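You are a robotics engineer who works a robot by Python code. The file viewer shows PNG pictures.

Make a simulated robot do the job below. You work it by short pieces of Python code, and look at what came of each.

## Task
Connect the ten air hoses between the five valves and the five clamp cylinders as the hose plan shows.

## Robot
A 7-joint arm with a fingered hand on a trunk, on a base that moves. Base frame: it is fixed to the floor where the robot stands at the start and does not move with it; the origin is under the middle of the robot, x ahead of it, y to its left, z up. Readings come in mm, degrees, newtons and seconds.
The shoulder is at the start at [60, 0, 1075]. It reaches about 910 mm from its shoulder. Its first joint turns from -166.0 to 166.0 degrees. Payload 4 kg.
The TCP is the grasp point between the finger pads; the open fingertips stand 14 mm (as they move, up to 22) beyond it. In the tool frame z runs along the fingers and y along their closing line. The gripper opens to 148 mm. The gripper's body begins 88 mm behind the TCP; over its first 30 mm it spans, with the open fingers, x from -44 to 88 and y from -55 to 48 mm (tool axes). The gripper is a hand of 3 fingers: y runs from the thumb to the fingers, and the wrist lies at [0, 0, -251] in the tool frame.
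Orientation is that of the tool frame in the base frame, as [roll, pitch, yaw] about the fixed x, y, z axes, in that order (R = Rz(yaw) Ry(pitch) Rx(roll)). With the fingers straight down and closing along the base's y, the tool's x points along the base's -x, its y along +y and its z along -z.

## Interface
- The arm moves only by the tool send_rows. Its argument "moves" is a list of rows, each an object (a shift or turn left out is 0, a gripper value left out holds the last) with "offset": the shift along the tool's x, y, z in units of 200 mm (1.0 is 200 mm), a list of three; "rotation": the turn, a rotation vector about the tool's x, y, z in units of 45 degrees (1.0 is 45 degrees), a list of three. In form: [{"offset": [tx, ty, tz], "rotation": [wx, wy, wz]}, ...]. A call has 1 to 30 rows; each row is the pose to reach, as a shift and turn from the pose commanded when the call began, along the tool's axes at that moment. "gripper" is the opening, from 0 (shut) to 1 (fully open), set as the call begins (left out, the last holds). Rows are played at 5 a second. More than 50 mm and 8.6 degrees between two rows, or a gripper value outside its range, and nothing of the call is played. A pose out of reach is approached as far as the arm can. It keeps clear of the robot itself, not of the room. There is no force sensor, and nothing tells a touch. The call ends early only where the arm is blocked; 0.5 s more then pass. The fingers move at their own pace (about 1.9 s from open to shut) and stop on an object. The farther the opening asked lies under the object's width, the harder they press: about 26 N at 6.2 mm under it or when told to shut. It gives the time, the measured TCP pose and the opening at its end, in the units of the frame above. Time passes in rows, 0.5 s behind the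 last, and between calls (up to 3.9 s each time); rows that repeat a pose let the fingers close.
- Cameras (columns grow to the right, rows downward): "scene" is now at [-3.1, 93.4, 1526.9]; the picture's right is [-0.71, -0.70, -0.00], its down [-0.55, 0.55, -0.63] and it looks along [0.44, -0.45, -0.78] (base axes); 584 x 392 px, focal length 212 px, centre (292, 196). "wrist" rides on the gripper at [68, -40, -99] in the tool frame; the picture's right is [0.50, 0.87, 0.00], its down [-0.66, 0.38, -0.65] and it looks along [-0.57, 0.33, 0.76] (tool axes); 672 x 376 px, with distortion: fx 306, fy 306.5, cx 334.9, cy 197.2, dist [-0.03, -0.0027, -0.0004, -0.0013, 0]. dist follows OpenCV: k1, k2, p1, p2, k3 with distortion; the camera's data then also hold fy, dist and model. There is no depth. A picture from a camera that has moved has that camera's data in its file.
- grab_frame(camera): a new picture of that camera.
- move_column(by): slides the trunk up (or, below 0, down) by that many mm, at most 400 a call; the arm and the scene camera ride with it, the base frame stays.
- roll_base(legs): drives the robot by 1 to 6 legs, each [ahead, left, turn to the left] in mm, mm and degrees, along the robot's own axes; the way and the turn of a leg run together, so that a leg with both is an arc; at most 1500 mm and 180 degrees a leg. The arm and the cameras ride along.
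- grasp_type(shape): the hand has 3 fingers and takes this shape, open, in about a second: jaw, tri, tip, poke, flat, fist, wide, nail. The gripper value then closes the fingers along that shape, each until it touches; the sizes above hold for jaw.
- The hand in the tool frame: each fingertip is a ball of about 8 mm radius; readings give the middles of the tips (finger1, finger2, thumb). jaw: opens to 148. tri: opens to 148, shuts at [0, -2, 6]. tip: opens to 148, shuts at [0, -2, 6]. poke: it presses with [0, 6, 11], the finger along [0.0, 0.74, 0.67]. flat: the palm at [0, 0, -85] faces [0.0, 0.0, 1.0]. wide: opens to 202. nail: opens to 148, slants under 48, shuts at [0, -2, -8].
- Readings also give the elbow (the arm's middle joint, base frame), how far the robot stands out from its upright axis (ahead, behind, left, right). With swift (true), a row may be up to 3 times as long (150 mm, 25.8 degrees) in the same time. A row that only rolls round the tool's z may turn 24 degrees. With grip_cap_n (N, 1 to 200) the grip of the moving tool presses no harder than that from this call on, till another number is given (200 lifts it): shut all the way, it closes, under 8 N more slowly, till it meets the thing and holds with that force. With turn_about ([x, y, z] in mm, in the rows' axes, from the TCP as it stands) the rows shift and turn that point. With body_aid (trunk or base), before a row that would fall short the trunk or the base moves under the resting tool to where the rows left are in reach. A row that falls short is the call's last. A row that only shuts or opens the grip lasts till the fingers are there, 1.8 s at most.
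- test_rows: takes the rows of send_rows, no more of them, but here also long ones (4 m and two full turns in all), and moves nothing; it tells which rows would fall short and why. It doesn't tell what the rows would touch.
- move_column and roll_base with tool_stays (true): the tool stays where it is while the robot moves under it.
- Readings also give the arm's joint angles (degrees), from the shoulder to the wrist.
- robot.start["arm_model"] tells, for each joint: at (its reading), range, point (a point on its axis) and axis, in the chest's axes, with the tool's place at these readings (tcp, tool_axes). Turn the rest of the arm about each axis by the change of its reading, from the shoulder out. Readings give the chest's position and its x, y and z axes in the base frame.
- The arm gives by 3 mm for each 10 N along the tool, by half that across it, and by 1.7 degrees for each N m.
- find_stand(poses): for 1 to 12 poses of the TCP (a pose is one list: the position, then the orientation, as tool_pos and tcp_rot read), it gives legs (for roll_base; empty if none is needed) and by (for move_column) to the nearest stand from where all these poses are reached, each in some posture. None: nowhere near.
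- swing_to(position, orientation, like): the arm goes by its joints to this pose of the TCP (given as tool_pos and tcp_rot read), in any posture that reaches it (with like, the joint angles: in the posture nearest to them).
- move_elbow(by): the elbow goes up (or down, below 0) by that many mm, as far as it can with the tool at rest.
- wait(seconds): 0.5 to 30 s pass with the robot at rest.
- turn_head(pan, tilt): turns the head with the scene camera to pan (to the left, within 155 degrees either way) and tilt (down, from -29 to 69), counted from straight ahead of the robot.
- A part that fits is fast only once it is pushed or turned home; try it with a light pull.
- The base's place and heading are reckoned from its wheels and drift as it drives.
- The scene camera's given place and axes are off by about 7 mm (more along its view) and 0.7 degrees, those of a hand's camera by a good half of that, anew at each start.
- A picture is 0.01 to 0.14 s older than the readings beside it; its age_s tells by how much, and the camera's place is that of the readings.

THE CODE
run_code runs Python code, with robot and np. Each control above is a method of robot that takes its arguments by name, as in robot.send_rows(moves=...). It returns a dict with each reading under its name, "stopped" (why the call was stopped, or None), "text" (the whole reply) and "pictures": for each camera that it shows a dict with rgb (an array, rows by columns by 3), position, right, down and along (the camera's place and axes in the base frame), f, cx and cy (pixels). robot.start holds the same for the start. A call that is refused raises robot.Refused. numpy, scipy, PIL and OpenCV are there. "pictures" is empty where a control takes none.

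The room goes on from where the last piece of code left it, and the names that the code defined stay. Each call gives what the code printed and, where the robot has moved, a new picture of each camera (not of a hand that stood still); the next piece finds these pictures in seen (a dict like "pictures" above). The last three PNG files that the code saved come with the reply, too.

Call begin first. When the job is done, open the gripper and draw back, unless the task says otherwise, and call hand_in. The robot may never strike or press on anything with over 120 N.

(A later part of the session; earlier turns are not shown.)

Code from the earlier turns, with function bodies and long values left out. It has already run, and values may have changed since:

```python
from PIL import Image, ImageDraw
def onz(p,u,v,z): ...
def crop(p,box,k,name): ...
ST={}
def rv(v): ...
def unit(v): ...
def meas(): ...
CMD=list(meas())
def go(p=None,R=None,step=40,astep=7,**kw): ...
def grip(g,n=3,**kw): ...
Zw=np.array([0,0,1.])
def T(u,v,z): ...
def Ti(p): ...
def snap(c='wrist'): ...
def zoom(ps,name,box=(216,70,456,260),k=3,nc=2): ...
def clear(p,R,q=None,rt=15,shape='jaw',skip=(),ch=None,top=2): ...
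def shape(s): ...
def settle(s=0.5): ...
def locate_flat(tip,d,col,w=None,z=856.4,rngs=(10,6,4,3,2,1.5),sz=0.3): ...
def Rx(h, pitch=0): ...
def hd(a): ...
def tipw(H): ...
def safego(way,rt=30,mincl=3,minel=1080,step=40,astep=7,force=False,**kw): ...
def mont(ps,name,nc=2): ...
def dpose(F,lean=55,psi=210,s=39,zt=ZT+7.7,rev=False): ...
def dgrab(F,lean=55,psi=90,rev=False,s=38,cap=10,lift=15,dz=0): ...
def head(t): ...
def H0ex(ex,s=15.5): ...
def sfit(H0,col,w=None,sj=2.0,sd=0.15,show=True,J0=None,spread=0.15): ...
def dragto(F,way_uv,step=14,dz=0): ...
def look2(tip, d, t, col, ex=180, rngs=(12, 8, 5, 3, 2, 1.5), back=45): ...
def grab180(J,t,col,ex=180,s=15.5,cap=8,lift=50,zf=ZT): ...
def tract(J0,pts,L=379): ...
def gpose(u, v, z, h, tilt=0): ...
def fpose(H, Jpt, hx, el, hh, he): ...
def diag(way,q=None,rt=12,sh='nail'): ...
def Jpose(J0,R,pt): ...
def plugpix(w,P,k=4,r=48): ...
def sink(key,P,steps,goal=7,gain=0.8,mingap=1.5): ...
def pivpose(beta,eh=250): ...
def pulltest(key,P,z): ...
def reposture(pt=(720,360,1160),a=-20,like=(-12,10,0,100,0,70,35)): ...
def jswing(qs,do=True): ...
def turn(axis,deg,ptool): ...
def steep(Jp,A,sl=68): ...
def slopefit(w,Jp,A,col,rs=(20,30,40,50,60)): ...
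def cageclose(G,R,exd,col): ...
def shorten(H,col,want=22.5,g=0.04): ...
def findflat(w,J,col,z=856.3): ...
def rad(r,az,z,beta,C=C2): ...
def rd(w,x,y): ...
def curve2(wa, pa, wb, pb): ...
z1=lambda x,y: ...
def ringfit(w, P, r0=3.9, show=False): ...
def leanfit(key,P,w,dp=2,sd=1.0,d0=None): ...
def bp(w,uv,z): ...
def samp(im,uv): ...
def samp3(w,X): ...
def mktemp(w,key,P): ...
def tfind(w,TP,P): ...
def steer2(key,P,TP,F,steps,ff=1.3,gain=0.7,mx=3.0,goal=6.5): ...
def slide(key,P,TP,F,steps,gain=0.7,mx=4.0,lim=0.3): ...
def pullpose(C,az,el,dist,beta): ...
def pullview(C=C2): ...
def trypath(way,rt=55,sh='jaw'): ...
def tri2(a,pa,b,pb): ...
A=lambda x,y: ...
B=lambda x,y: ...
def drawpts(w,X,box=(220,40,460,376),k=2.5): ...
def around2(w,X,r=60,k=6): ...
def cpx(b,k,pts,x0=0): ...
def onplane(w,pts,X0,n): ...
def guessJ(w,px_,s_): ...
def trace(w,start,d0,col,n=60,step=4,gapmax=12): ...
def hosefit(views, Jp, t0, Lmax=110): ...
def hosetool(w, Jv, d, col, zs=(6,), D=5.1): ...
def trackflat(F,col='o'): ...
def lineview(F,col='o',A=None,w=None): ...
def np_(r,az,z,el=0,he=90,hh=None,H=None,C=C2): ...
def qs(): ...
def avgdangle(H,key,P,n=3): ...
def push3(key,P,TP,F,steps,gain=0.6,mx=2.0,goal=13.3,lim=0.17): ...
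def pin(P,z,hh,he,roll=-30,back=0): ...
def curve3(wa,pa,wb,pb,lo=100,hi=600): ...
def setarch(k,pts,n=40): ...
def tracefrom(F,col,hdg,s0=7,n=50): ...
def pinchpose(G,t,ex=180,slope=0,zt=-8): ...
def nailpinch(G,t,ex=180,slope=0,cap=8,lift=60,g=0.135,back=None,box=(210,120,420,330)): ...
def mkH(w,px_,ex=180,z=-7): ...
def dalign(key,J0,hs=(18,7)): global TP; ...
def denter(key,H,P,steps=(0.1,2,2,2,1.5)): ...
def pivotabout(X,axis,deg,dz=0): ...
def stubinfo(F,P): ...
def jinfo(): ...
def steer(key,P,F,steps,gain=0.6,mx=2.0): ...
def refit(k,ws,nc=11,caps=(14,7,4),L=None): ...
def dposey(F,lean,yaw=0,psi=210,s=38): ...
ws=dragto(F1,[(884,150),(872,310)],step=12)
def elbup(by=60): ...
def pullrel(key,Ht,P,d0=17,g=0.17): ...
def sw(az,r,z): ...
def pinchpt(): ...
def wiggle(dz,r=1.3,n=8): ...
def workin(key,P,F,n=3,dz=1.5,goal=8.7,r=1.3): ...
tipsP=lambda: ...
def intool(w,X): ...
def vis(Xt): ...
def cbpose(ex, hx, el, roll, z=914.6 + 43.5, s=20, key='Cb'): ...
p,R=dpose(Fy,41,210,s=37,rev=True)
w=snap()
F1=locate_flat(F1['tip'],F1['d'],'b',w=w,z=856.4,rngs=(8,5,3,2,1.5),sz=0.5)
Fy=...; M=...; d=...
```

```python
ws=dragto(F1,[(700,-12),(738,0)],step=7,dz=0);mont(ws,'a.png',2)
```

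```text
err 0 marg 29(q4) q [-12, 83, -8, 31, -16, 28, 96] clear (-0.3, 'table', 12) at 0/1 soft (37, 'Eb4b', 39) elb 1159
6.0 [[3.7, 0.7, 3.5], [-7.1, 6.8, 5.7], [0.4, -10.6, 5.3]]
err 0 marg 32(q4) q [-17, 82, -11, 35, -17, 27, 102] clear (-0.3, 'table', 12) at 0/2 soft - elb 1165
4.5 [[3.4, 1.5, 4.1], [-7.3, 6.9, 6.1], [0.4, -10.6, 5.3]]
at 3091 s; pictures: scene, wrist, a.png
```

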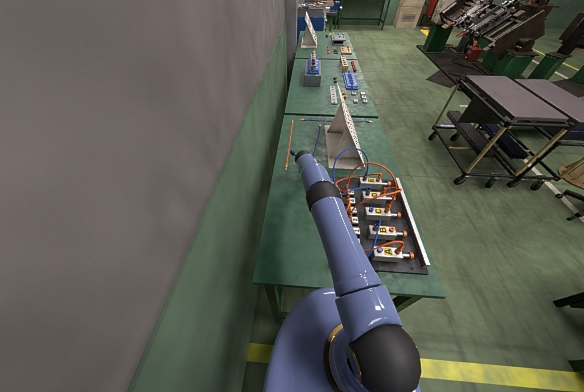

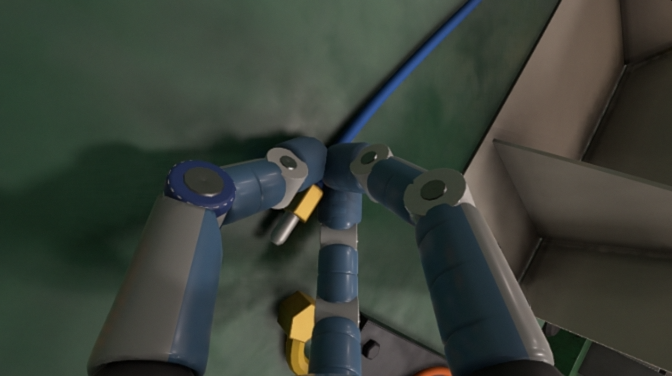

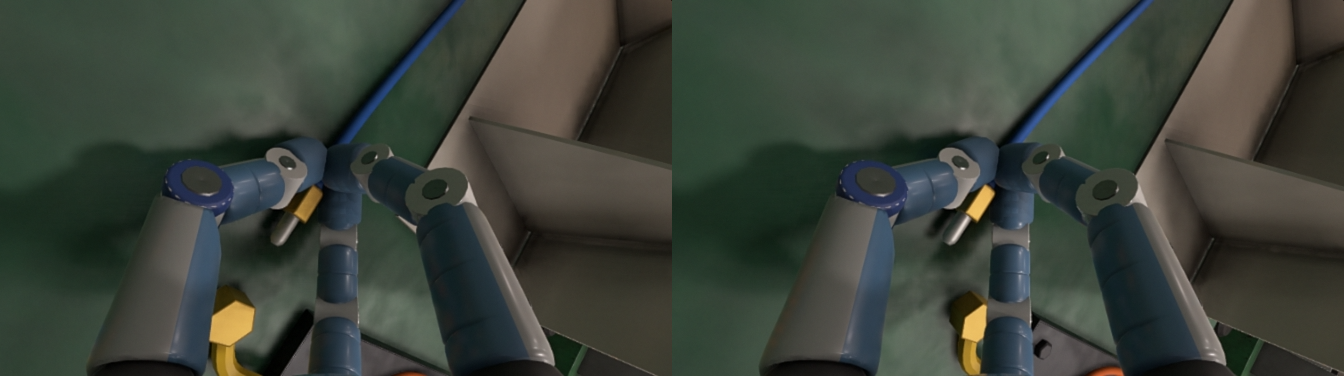

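```python
F1['tip']=T(738,0,855.5);ws=dragto(F1,[(775,70),(795,200)],step=10,dz=0);F1['tip']=T(795,200,855.5);qs()
if ST['finger_gap']>2.5:
    ws+=dragto(F1,[(800,320)],step=10,dz=0);F1['tip']=T(800,320,855.5)
mont(ws,'a.png',2);qs()
```

```text
err 0 marg 41(q2) q [-30, 70, -22, 66, -17, 13, 114] clear (-0.3, 'table', 12) at 0/4 soft - elb 1196
3.7 [[4.1, 1.1, 3.7], [-6.0, 7.8, 6.8], [0.1, -9.7, 6.0]]
err 0 marg 48(q4) q [-53, 61, -37, 99, -11, -3, 123] clear (-0.3, 'table', 12) at 0/6 soft - elb 1255
3.3 [[4.1, 1.1, 3.7], [-6.0, 7.8, 6.8], [0.1, -9.7, 6.0]]
[-53, 61, -37, 100, -9, -4, 120] gap 3.3
err 0 marg 25(q4) q [-73, 58, -44, 122, -1, -13, 124] clear (-0.3, 'table', 12) at 0/5 soft - elb 1298
3.2 [[4.1, 1.1, 3.7], [-6.0, 7.8, 6.8], [0.1, -9.7, 6.0]]
[-74, 59, -45, 122, -4, -13, 128] gap 3.2
at 3100 s; pictures: scene, wrist, a.png
```

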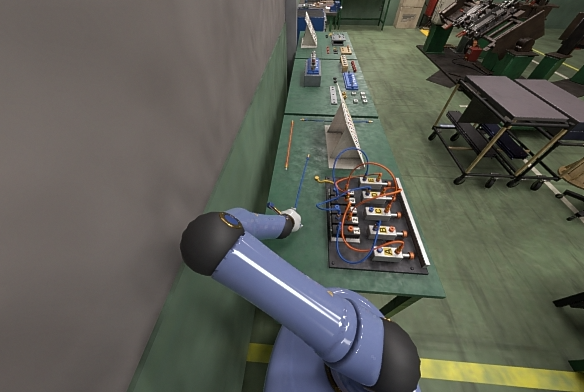

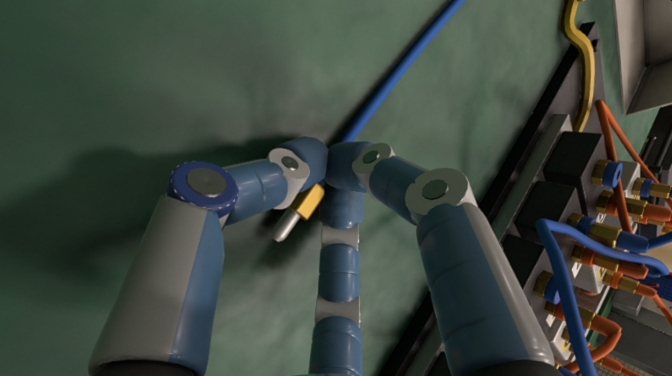

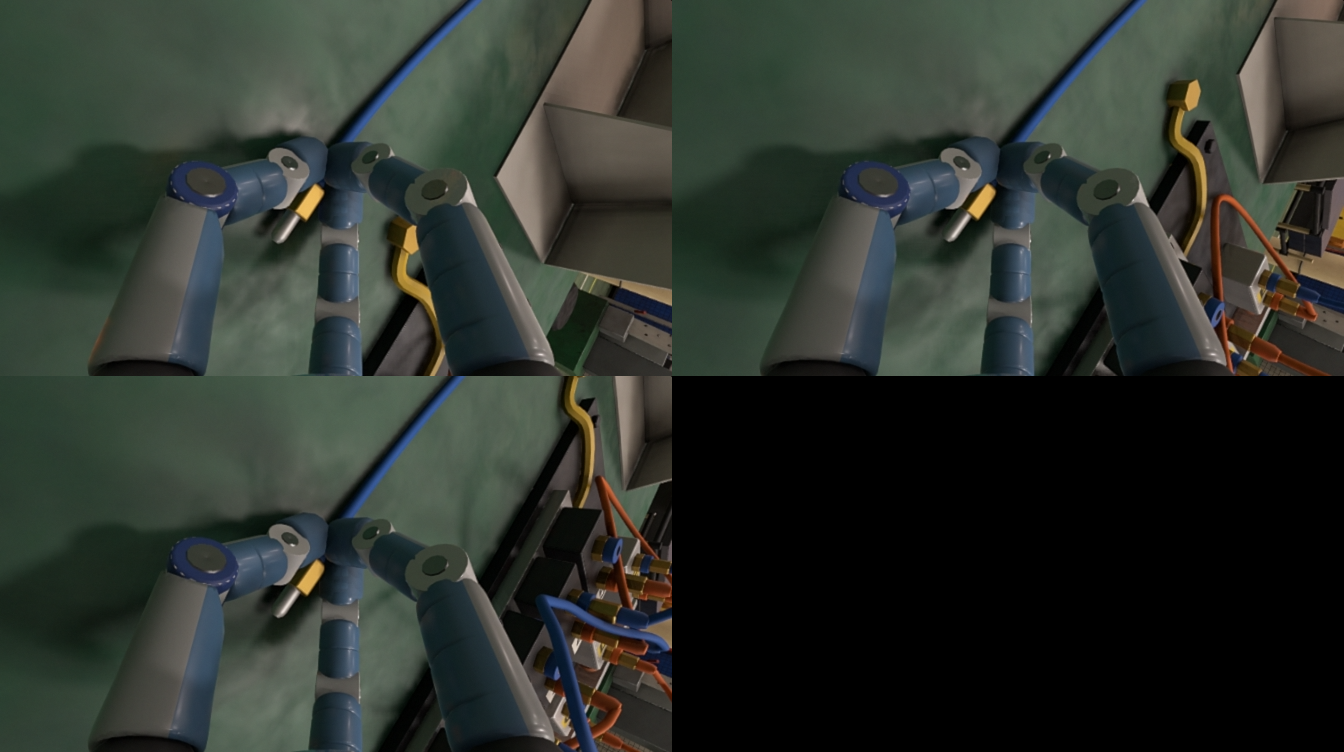

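```python
go(CMD[0]+[0,0,1.5],step=2);grip(0.135,n=4);go(CMD[0]+[0,0,30],step=8)
safego([(T(790,270,930),Rx(hd(-90),0))],20,step=20,astep=5);elbup(60);elbup(20)
shape('nail');grip(0.16,n=3)
F,J,t=look2(T(802,321,856.4),hd(80),hd(82),'b',ex=240);Image.fromarray(F['img']).save('b.png');qs()
```

```text
err 0 marg 26(q4) q [-22, 42, -3, 92, 3, 46, 107] clear (32.2, 'table', 12) at 0/10 soft - elb 1357
[-22, 42, -3, 92, 3, 46, 107] gap 21.0
elbow [ 712.  514. 1382.]
[-22, 42, -3, 92, 3, 46, 107] gap 21.0
elbow [ 712.  514. 1382.]
err 0 marg 46(q4) q [-12, 44, 9, 101, -11, 36, 65] clear (30.9, 'table', 0) at 10/11 soft (18, 'Db2b', 21) elb 1374
plug [804.1 317.8 856.4] [10.7 99.3  4.1] score 72.7 89
hose dir change 1.5 width 14
J [799.2 272.1 854.5] t [11.3 99.4  0. ]
[-12, 44, 8, 101, -10, 36, 64] gap 23.0
at 3113 s; pictures: scene, wrist, b.png
```

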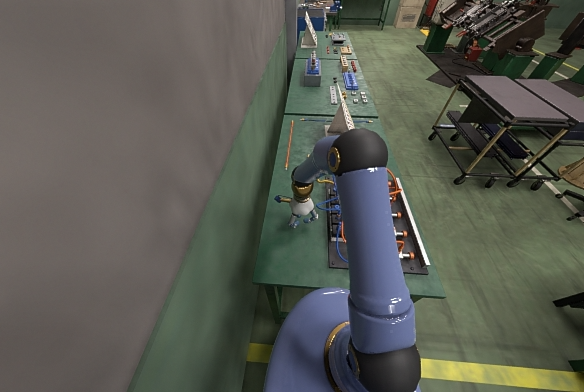

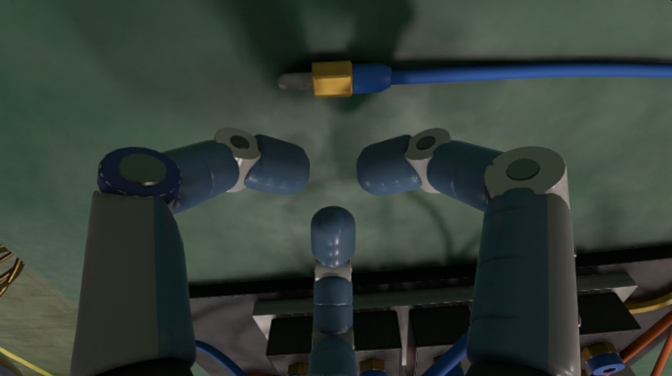

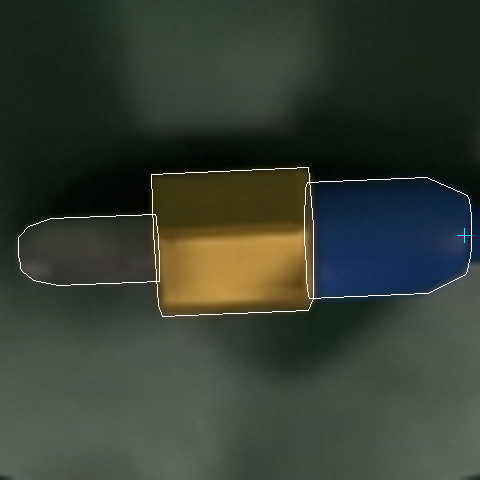

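```python
G=J-18*unit(t*[1,1,0]);G[2]=T(0,0,857.0)[2]
w2=nailpinch(G,t,ex=240,slope=0,back=np.zeros(3),box=(200,90,440,290))
```

```text
err 0 marg 51(q4) q [-15, 53, 8, 86, -10, 41, 64] clear (9.5, 'table', 0) at 3/4 soft (16, 'Db2b', 21) elb 1329
lag [0.4 0.7 2.1]
at [0.1 0.2 0.6]
closed 4.6 [[8.6, 3.6, -9.5], [-9.5, 7.1, -8.5], [0.4, -10.6, -7.9]]
3.6 [[8.6, 3.6, -9.5], [-9.5, 7.1, -8.5], [0.5, -8.7, -8.1]]
at 3122 s; pictures: scene, wrist
```

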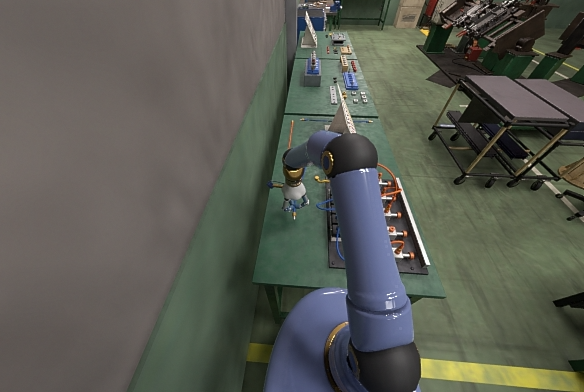

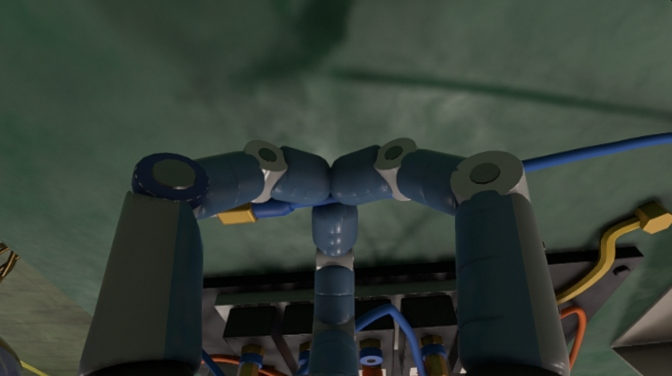

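```python
print(grip(0,n=3,grip_cap_n=14));w=snap()
H=sfit(H0ex(240,18),'b',w,sd=0.3);Image.fromarray(H['img']).save('b.png')
hp=head(t)
def tp(el,tipv,z,H=H,u=800):
    # plug inclined by el, its tip (if unbent) at (u,tipv,z)
    d=np.cos(np.radians(el))*hd(hp)-np.sin(np.radians(el))*Zw;Jw=Ti(T(u,tipv,z)-46*d);return fpose(H,Jw,hp+180,el,hp,90-el)
way=[tp(30,300,890),tp(62,265,862),tp(62,265,851)];diag(way)
safego(way[:2],12,step=10,astep=4);settle();w=snap();H=sfit(H,'b',w,sd=0.3);print(Ti(tipw(H)[0]));crop(w,(160,100,420,300),4,'a.png')
```

```text
(2.5, [[7.2, 0.9, -10.2], [-9.5, 7.1, -8.5], [0.4, -8.1, -8.0]])
hold tip [-47.7 -41.1  -5.2] J [-13.8 -10.   -6.3] d [-73.7 -67.6   2.4] world [-19.2  98.1  -2.8] score 43.2 52 sd [1.1 0.1 0.9] gap 2.5
[795. 242. 916.] wr [ 809.  362. 1136.] [-44, 41, -22, 111, -19, 7, 102] err 0 (58.5, 'table', 27) [(34, 'Db2b', 19), (130, 'Bb1b', 19)]
[798. 230. 914.] wr [ 823.  447. 1037.] [-84, 75, -58, 122, 9, -24, 116] err 0 (-29.0, 'wall', 47) [(38, 'Db2b', 19), (134, 'Bb1b', 21)]
[798. 230. 903.] wr [ 823.  447. 1026.] [-84, 76, -57, 121, 10, -25, 117] err 0 (-30.9, 'wall', 47) [(42, 'Db2b', 19), (135, 'Bb1b', 22)]
err 0 marg 25(q4) q [-84, 74, -58, 122, 9, -24, 116] clear (-28.5, 'wall', 47) at 13/14 soft (31, 'Db2b', 19) elb 1228
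Traceback (most recent call last):
  File "code526", line 8, in <module>
    safego(way[:2],12,step=10,astep=4);settle();w=snap();H=sfit(H,'b',w,sd=0.3);print(Ti(tipw(H)[0]));crop(w,(160,100,420,300),4,'a.png')
    ~~~~~~^^^^^^^^^^^^^^^^^^^^^^^^^^^^
  File "code80", line 12, in safego
    if not force and (e[0]>2 or e[2]<mincl or e[3]<minel): raise RuntimeError('unsafe path')
                                                           ^^^^^^^^^^^^^^^^^^^^^^^^^^^^^^^^^
RuntimeError: unsafe path
at 3123 s; pictures: scene, wrist, b.png
```

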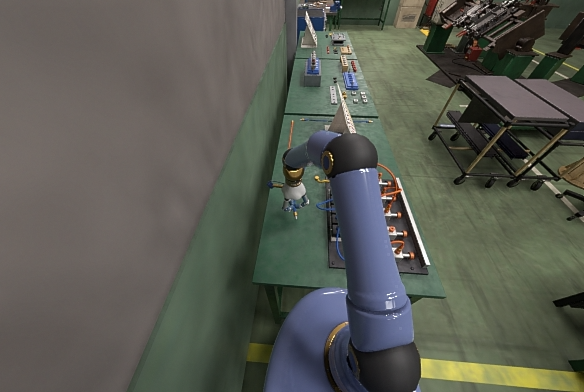

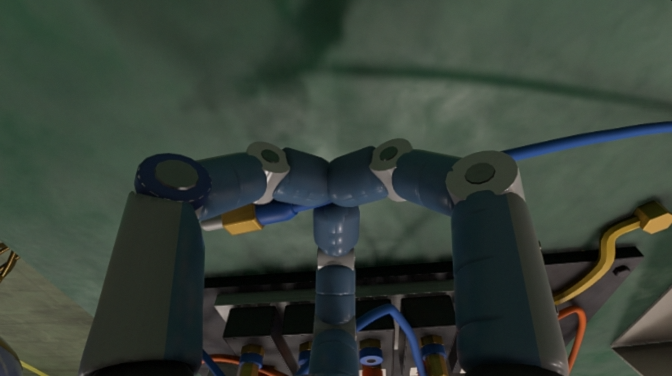

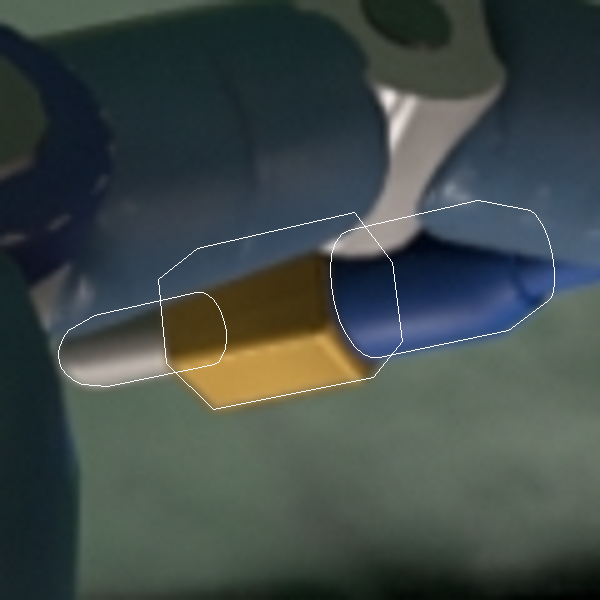

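```python
hp=95
def tp(el,tipv,z,H=H,u=785):
    d=np.cos(np.radians(el))*hd(hp)-np.sin(np.radians(el))*Zw;Jw=Ti(T(u,tipv,z)-46*d);return fpose(H,Jw,hp+180,el,hp,90-el)
safego([tp(22,300,895)],12,step=10,astep=4);elbup(40)
safego([tp(44,270,875)],12,step=10,astep=4);elbup(40)
diag([tp(62,250,862),tp(62,250,851)])
```

```text
err 0 marg 41(q4) q [-23, 39, -2, 106, -17, 16, 80] clear (59.0, 'table', 27) at 4/5 soft (22, 'Db2b', 19) elb 1367
[-24, 39, -2, 106, -16, 15, 79] gap 2.2
elbow [ 712.  528. 1392.]
err 0 marg 28(q4) q [-52, 46, -33, 119, -10, -19, 88] clear (50.2, 'table', 27) at 4/5 soft (19, 'Db2b', 19) elb 1367
[-40, 42, -20, 119, 11, -19, 61] gap 1.9
elbow [ 771.  552. 1383.]
[790. 215. 914.] wr [ 771.  433. 1037.] [-45, 51, -21, 124, 18, -48, 63] err 0 (42.7, 'table', 27) [(19, 'Db2b', 19), (110, 'Bb1b', 36)]
[790. 215. 903.] wr [ 771.  433. 1026.] [-45, 53, -21, 123, 18, -49, 64] err 0 (31.7, 'table', 27) [(22, 'Db2b', 19), (108, 'Bb1b', 36)]
at 3128 s; pictures: scene, wrist
```

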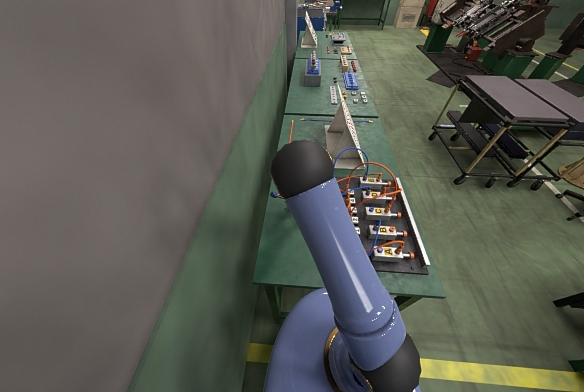

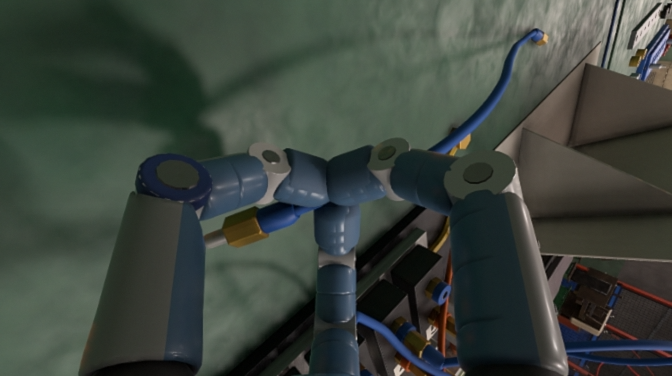

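```python
w=snap();print(ST['fingertips']);H=sfit(H,'b',w,sd=0.3);print(Ti(tipw(H)[0]))
mont([np.array(Image.fromarray(w['rgb']).crop((480,0,600,120)).resize((600,600),Image.BICUBIC)),H['img']],'a.png',2)
```

```text
[[7.2, 0.9, -10.2], [-8.9, 7.3, -7.8], [0.5, -7.8, -8.9]]
hold tip [-52.4 -37.4 -11.2] J [-17.2  -8.4  -5.3] d [-76.6 -63.  -12.8] world [-12.5  80.6 -57.8] score 63.3 71 sd [0.6 0.1 0.4] gap 1.9
[778.7 274.8 880.2]
at 3128 s; pictures: a.png
```

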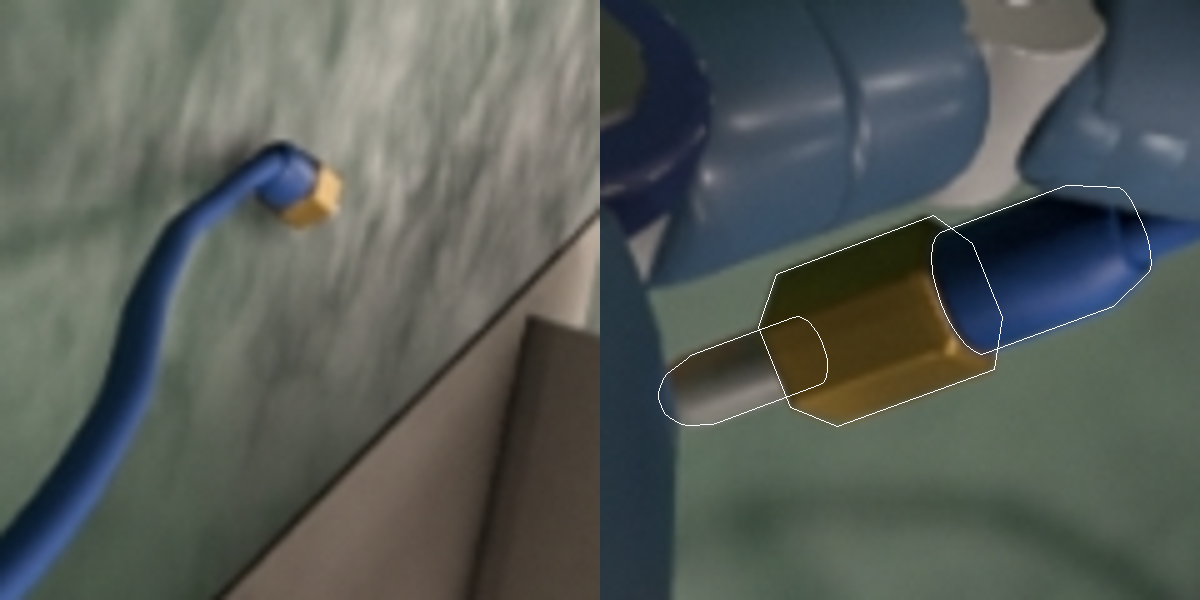

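```python
hp=90
safego([tp(20,335,885,H,795)],12,step=10,astep=4);elbup(30)
safego([tp(0,375,866,H,800)],12,step=10,astep=4);settle();w=snap();H=sfit(H,'b',w,sd=0.3);tw,dw=tipw(H);print(Ti(tw),Ti(tw-46*dw),clear(*meas(),None,12,'nail'))
dz=min(Ti(tw-22*dw)[2]-857.5,clear(*meas(),None,12,'nail')[0][0]-1.5);go(CMD[0]-[0,0,dz],step=4);grip(0.16,n=4);go(CMD[0]+[0,0,30],step=8)
safego([(T(800,330,915),Rx(hd(-90),0))],20,step=20);elbup(30)
F,J,t=look2(T(*Ti(tw)[:2],856.4),unit(dw*[1,1,0]),hd(88),'b');Image.fromarray(F['img']).save('b.png');qs();crop(snap('scene'),(250,110,410,260),5,'a.png')
```

```text
err 0 marg 28(q4) q [-45, 40, -22, 117, 18, 2, 63] clear (48.7, 'table', 27) at 3/4 soft (23, 'Db2b', 19) elb 1387
[-38, 38, -14, 117, -75, 5, 153] gap 1.8
elbow [ 756.  562. 1400.]
err 0 marg 32(q4) q [-4, 47, 27, 107, -47, 30, 114] clear (12.5, 'table', 24) at 3/4 soft - elb 1363
hold tip [-53.6 -36.6  -9.1] J [-17.7  -8.1  -4.7] d [-78.  -61.9  -9.4] world [-1.7 99.9 -3.4] score 62.0 77 sd [0.5 0.1 0.4] gap 1.8
[798.9 376.8 864.8] [799.6 330.8 866.4] [(13.0, 'table', 24), (43.0, 'apron', 24)]
err 0 marg 37(q7) q [-3, 41, 27, 105, -27, 40, 135] clear (37.4, 'table', 24) at 0/9 soft - elb 1377
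[-8, 39, 19, 105, -19, 39, 129] gap 24.6
elbow [ 669.  519. 1399.]
err 0 marg 31(q4) q [-11, 38, 16, 116, -21, 28, 134] clear (30.9, 'table', 0) at 2/3 soft - elb 1398
plug [814.9 374.  855.3] [19.8 97.9  4.9] score 101.6 117
hose not seen
J [805.7 328.9 853.1] t [ 3.5 99.9  0. ]
[-11, 38, 16, 117, -20, 28, 134] gap 24.6
at 3141 s; pictures: scene, wrist, b.png, a.png
```

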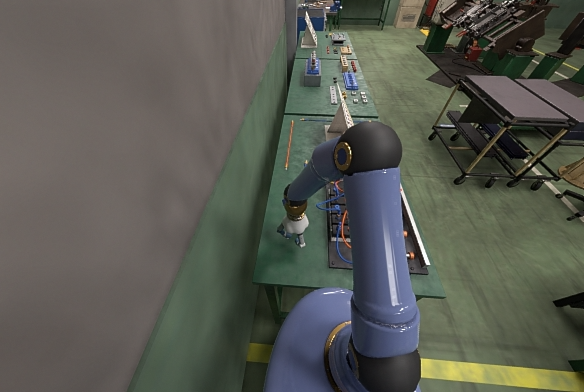

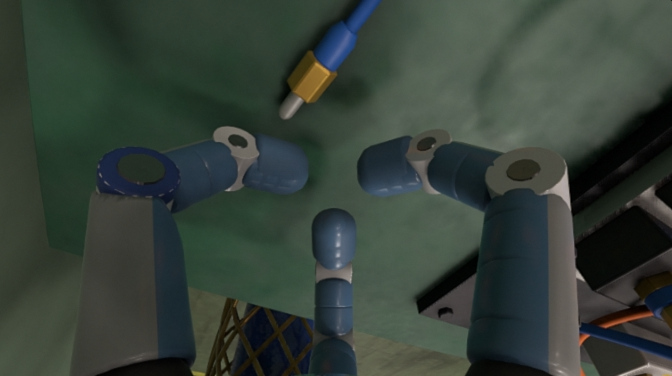

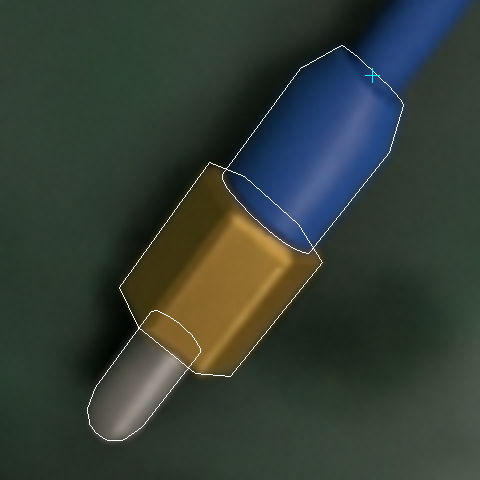

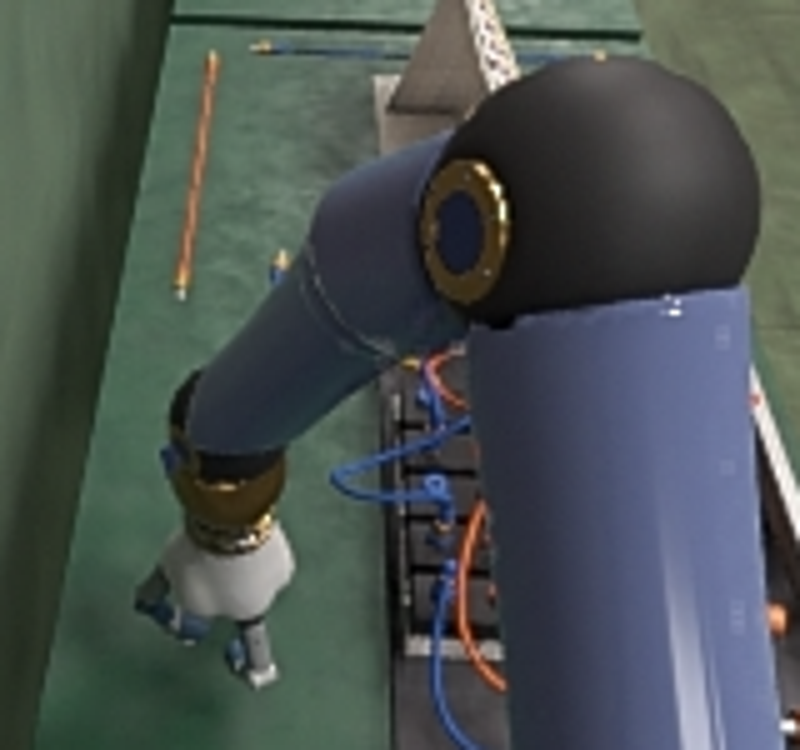

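```python
t=unit(F['d']*[1,1,0]);print(tract((775,-65),[(803,313),(780,420),(790,505),(865,490)],L=378))
w2=grab180(J,t,'b',s=17,lift=40)
way=[gpose(785,410,890,88,3),gpose(790,503,890,88,10),gpose(862,488,875,78,0)]
diag(way)
```

```text
[((780, 420), array([779.,  42.]), 90), ((790, 505), array([780., 127.]), 89), ((865, 490), array([780., 122.]), 77)]
err 0 marg 34(q7) q [-12, 46, 14, 101, -17, 35, 138] clear (19.2, 'table', 0) at 2/3 soft - elb 1365
closed 5.7 [[9.3, 5.6, -8.4], [-7.7, 6.0, -7.8], [-0.2, -11.6, -8.3]]
gap 4.7 [[8.4, 6.1, -7.0], [-7.7, 6.0, -7.8], [-0.2, -11.6, -8.3]]
[781. 410. 884.] wr [ 781.  397. 1135.] [-10, 36, 18, 121, -19, 29, 133] err 0 (34.0, 'table', 0) [(87, 'Db2b', 9), (113, 'Bb1b', 7)]
[786. 504. 884.] wr [ 785.  461. 1131.] [-10, 32, 22, 132, -14, 27, 135] err 0 (32.7, 'table', 0) [(126, 'Bb1b', 7), (153, 'Db2b', 40)]
[858. 489. 869.] wr [ 858.  489. 1120.] [-34, 34, 9, 127, -17, 19, 160] err 0 (19.5, 'table', 0) [(187, 'Bb1b', 7), (198, 'Db2b', 40)]
at 3149 s; pictures: scene, wrist, a.png
```

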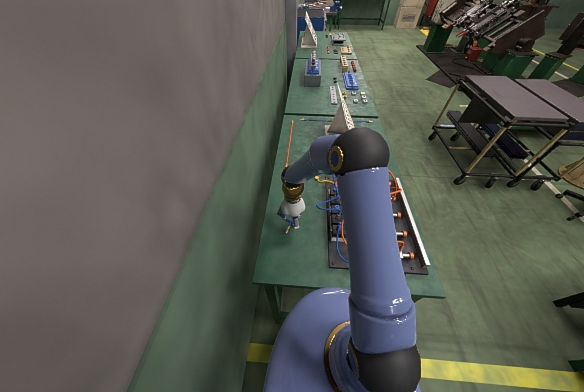

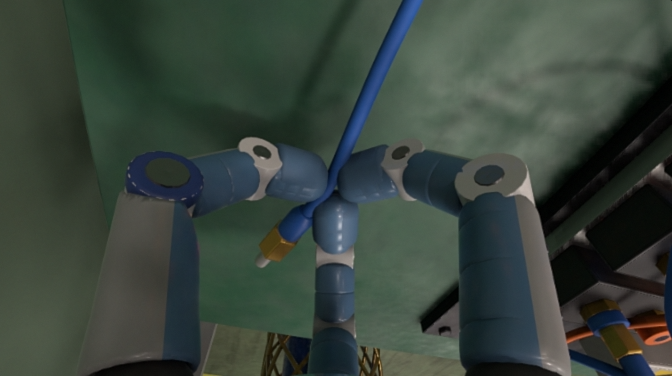

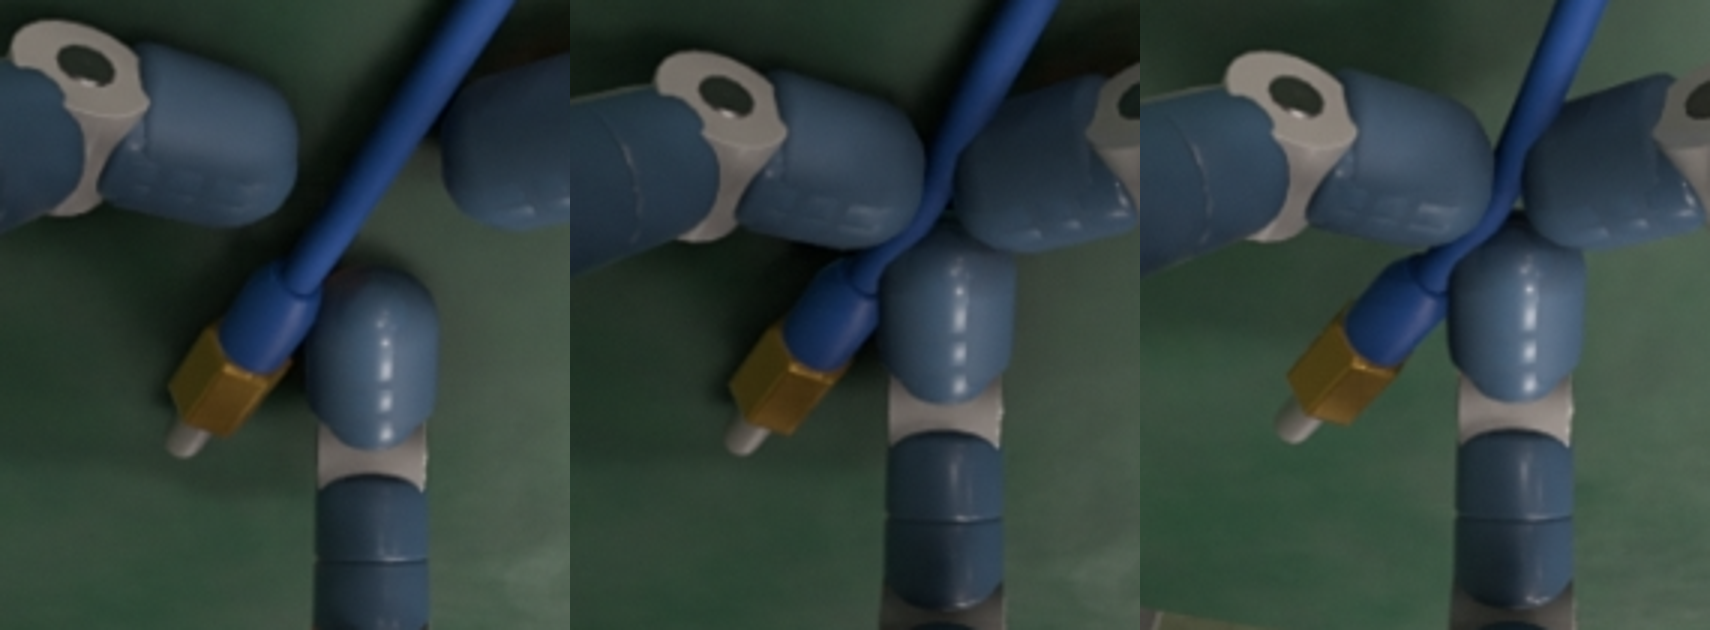

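```python
print(grip(0,n=2,grip_cap_n=12));H=sfit(H0ex(180,17),'b',w2,sd=0.3)
def gp(u,v,z,hx,el=0): return gpose(u,v,z,hx+180,-el)
wayA=[gp(800,390,1000,-92,0),gp(790,400,1150,-92,-8),gp(775,385,1270,-90,-10)]
wayB=[gp(750,375,1275,-45,-5),gp(745,365,1275,0,-3),gp(765,365,1275,55,-3),gp(788,370,1270,113,-3)]
wayC=[gp(805,335,1195,113,-5),gp(835,262,1085,113,-8),gp(862,200,965,113,-8),gp(872,175,880,113,-4)]
q=diag(wayA+wayB+wayC)
```

```text
(4.4, [[9.7, 6.0, -7.5], [-8.1, 5.2, -7.8], [0.8, -11.0, -9.0]])
hold tip [-60.   -9.   -6.6] J [-14.3  -4.1  -6.6] d [-99.4 -10.8  -0.1] world [30.2 95.3 -0.2] score 48.1 58 sd [0.6 0.2 0.5] gap 4.4
[796. 390. 994.] wr [ 796.  390. 1245.] [-7, 23, 23, 116, -12, 44, 129] err 0 (113.6, 'wall', 40) [(108, 'Db2b', 7), (159, 'Bb1b', 5)]
[ 786.  401. 1144.] wr [ 785.  366. 1393.] [-1, 13, 26, 100, -2, 75, 120] err 0 (124.1, 'wall', 40) [(209, 'Db2b', 3), (247, 'Bb1b', 3)]
[ 771.  386. 1264.] wr [ 771.  342. 1511.] [-1, 14, 26, 77, -2, 99, 116] err 0 (136.0, 'wall', 40) [(308, 'Db2b', 3), (310, 'Bb1b', 42)]
[ 747.  373. 1269.] wr [ 762.  357. 1519.] [5, 12, 30, 79, -8, 95, 70] err 0 (113.5, 'wall', 40) [(310, 'Bb1b', 42), (311, 'Do2o', 15)]
[ 745.  361. 1269.] wr [ 758.  361. 1520.] [9, 11, 35, 81, -9, 92, 25] err 0 (124.6, 'wall', 40) [(303, 'Do2o', 15), (309, 'Db2b', 12)]
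[ 768.  362. 1269.] wr [ 776.  373. 1520.] [13, 11, 42, 82, -10, 89, -26] err 0 (147.1, 'wall', 7) [(310, 'Bb1b', 42), (316, 'Db2b', 12)]
[ 792.  371. 1264.] wr [ 787.  383. 1515.] [18, 11, 50, 84, -9, 86, -81] err 0 (131.0, 'wall', 19) [(310, 'Bb1b', 42), (315, 'Db2b', 27)]
[ 809.  336. 1189.] wr [ 800.  356. 1439.] [14, 18, 49, 90, -15, 74, -76] err 0 (114.6, 'wall', 19) [(246, 'Db2b', 27), (283, 'Eb4b', 27)]
[ 839.  263. 1079.] wr [ 825.  295. 1328.] [4, 35, 43, 87, -28, 61, -69] err 0 (85.4, 'wall', 19) [(170, 'Db2b', 27), (193, 'Eb4b', 31)]
[866. 201. 959.] wr [ 852.  233. 1208.] [-4, 54, 36, 74, -36, 55, -68] err 0 (58.4, 'wall', 19) [(116, 'Db2b', 40), (160, 'Eb4b', 31)]
[876. 176. 874.] wr [ 869.  192. 1124.] [-9, 69, 33, 58, -37, 58, -72] err 0 (23.8, 'table', 0) [(85, 'Db2b', 40), (153, 'Eb4b', 40)]
at 3149 s; pictures: scene, wrist
```

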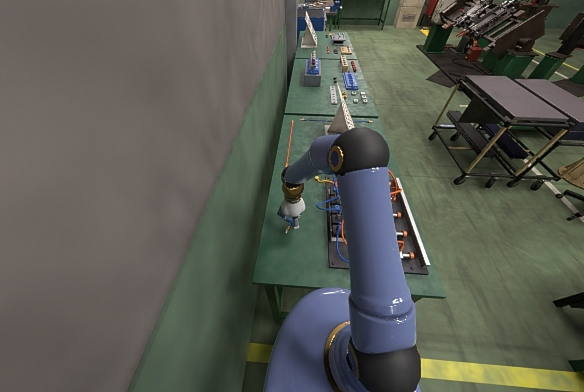

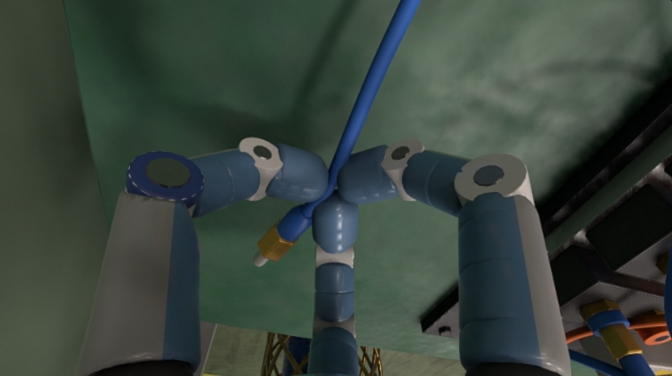

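```python
safego(wayA[:2],12,step=14,astep=4);print(ST['finger_gap']);s0=snap('scene')
if ST['finger_gap']>3:
    safego(wayA[2:],12,step=10,astep=4);settle(1.5);s1=snap('scene');qs()
    zoom([s0,s1],'a.png',(200,60,420,300),3,2)
```

```text
err 0 marg 31(q4) q [-1, 13, 26, 100, -2, 75, 120] clear (56.7, 'table', 0) at 0/13 soft - elb 1392
4.3
err 0 marg 16(q6) q [-3, 14, 22, 77, -1, 99, 115] clear (126.5, 'wall', 40) at 0/5 soft - elb 1476
[-1, 14, 26, 77, -2, 99, 116] gap 4.0
at 3159 s; pictures: scene, wrist, a.png
```

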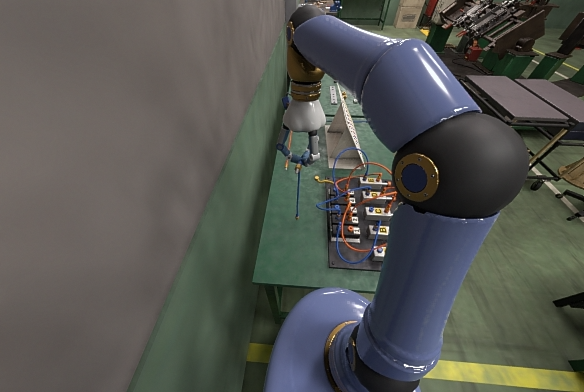

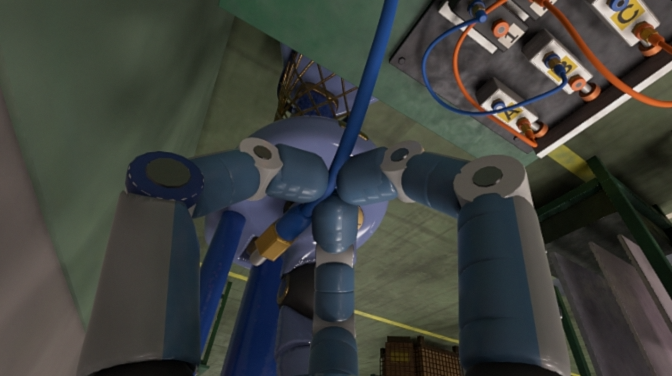

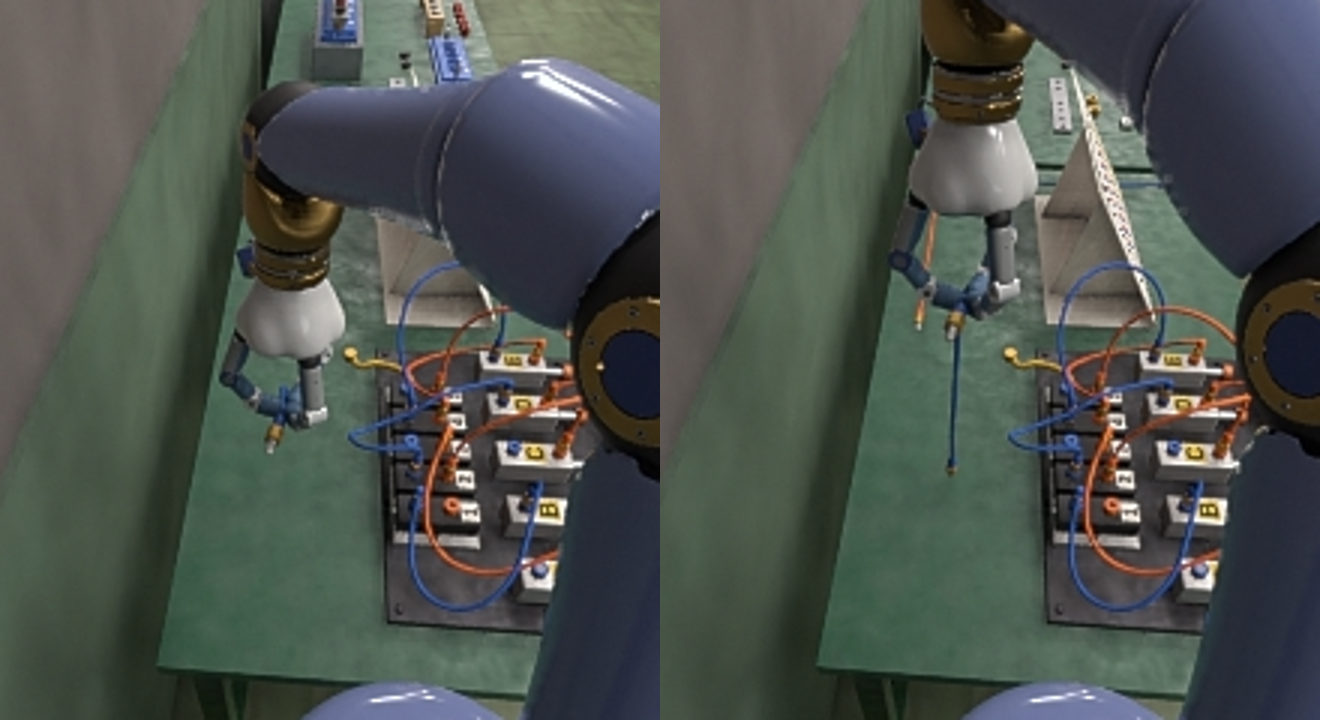

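```python
print([Ti(onz(s1,297,217,z)).round().tolist() for z in (855,880,905)])
safego(wayB[:2],12,step=10,astep=4);settle(1);s2=snap('scene');print(ST['finger_gap'])
if ST['finger_gap']>3:
    safego(wayB[2:],12,step=10,astep=4);settle(2);s3=snap('scene');qs()
    zoom([s2,s3],'a.png',(200,60,420,300),3,2)
```

```text
[[798.0, 272.0, 854.0], [797.0, 289.0, 879.0], [796.0, 306.0, 904.0]]
err 0 marg 16(q6) q [9, 11, 35, 81, -9, 92, 25] clear (110.8, 'wall', 40) at 12/20 soft - elb 1476
3.9
err 0 marg 24(q6) q [15, 10, 47, 84, -8, 86, -81] clear (126.4, 'wall', 40) at 0/23 soft - elb 1482
[17, 10, 50, 84, -8, 86, -81] gap 4.0
at 3177 s; pictures: scene, wrist, a.png
```

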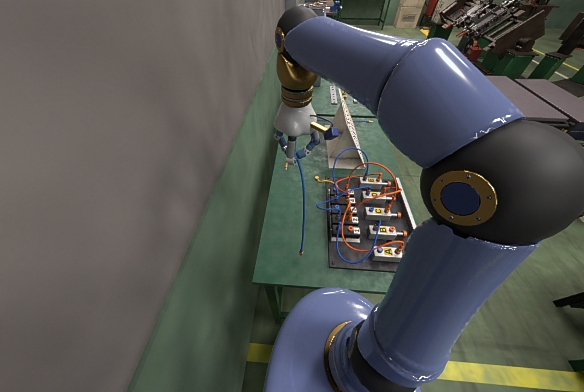

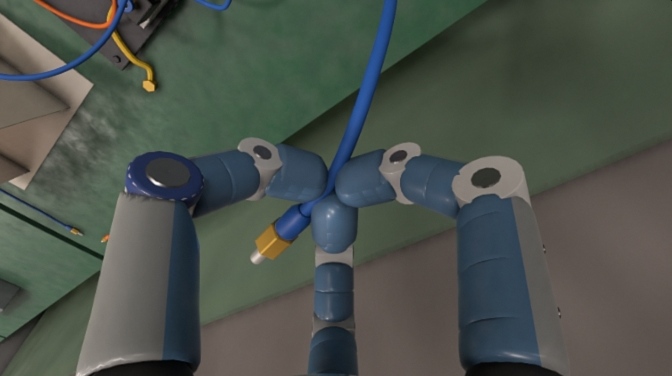

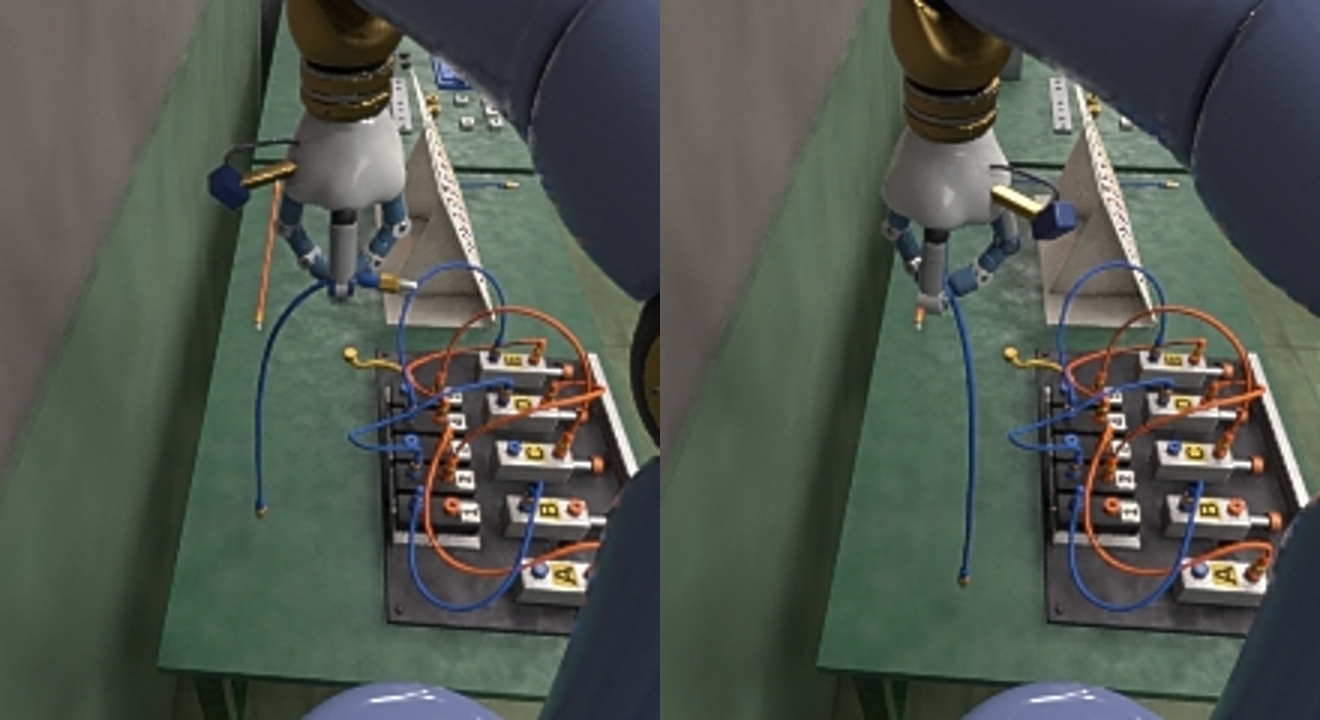

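```python
e=Ti(onz(s3,301,254,885));print(e);sh=np.array([728,512])-e[:2];print(sh)
u0,v0=788+sh[0],370+sh[1]
wayC=[gp(u0,v0,1268,113,-3),gp(u0+3,v0-8,1232,113,-3),gp(u0+22,v0-55,1185,113,-5),gp(828,275,1085,113,-8),gp(858,205,965,113,-8),gp(872,172,880,113,-4)]
safego(wayC[:3],12,step=8,astep=4);settle(0.5);s4=snap('scene')
safego(wayC[3:],12,step=12,astep=4);settle(0.5);s5=snap('scene');qs();zoom([s4,s5],'a.png',(200,100,420,300),3,2)
```

```text
[771.2 453.8 884.1]
[-43.2  58.2]
err 0 marg 30(q6) q [24, 7, 51, 102, -6, 68, -85] clear (145.4, 'wall', 19) at 0/8 soft - elb 1488
err 0 marg 46(q4) q [-10, 69, 32, 57, -35, 58, -73] clear (23.8, 'table', 0) at 16/17 soft - elb 1249
[-10, 69, 31, 57, -35, 58, -73] gap 4.0
at 3195 s; pictures: scene, wrist, a.png
```

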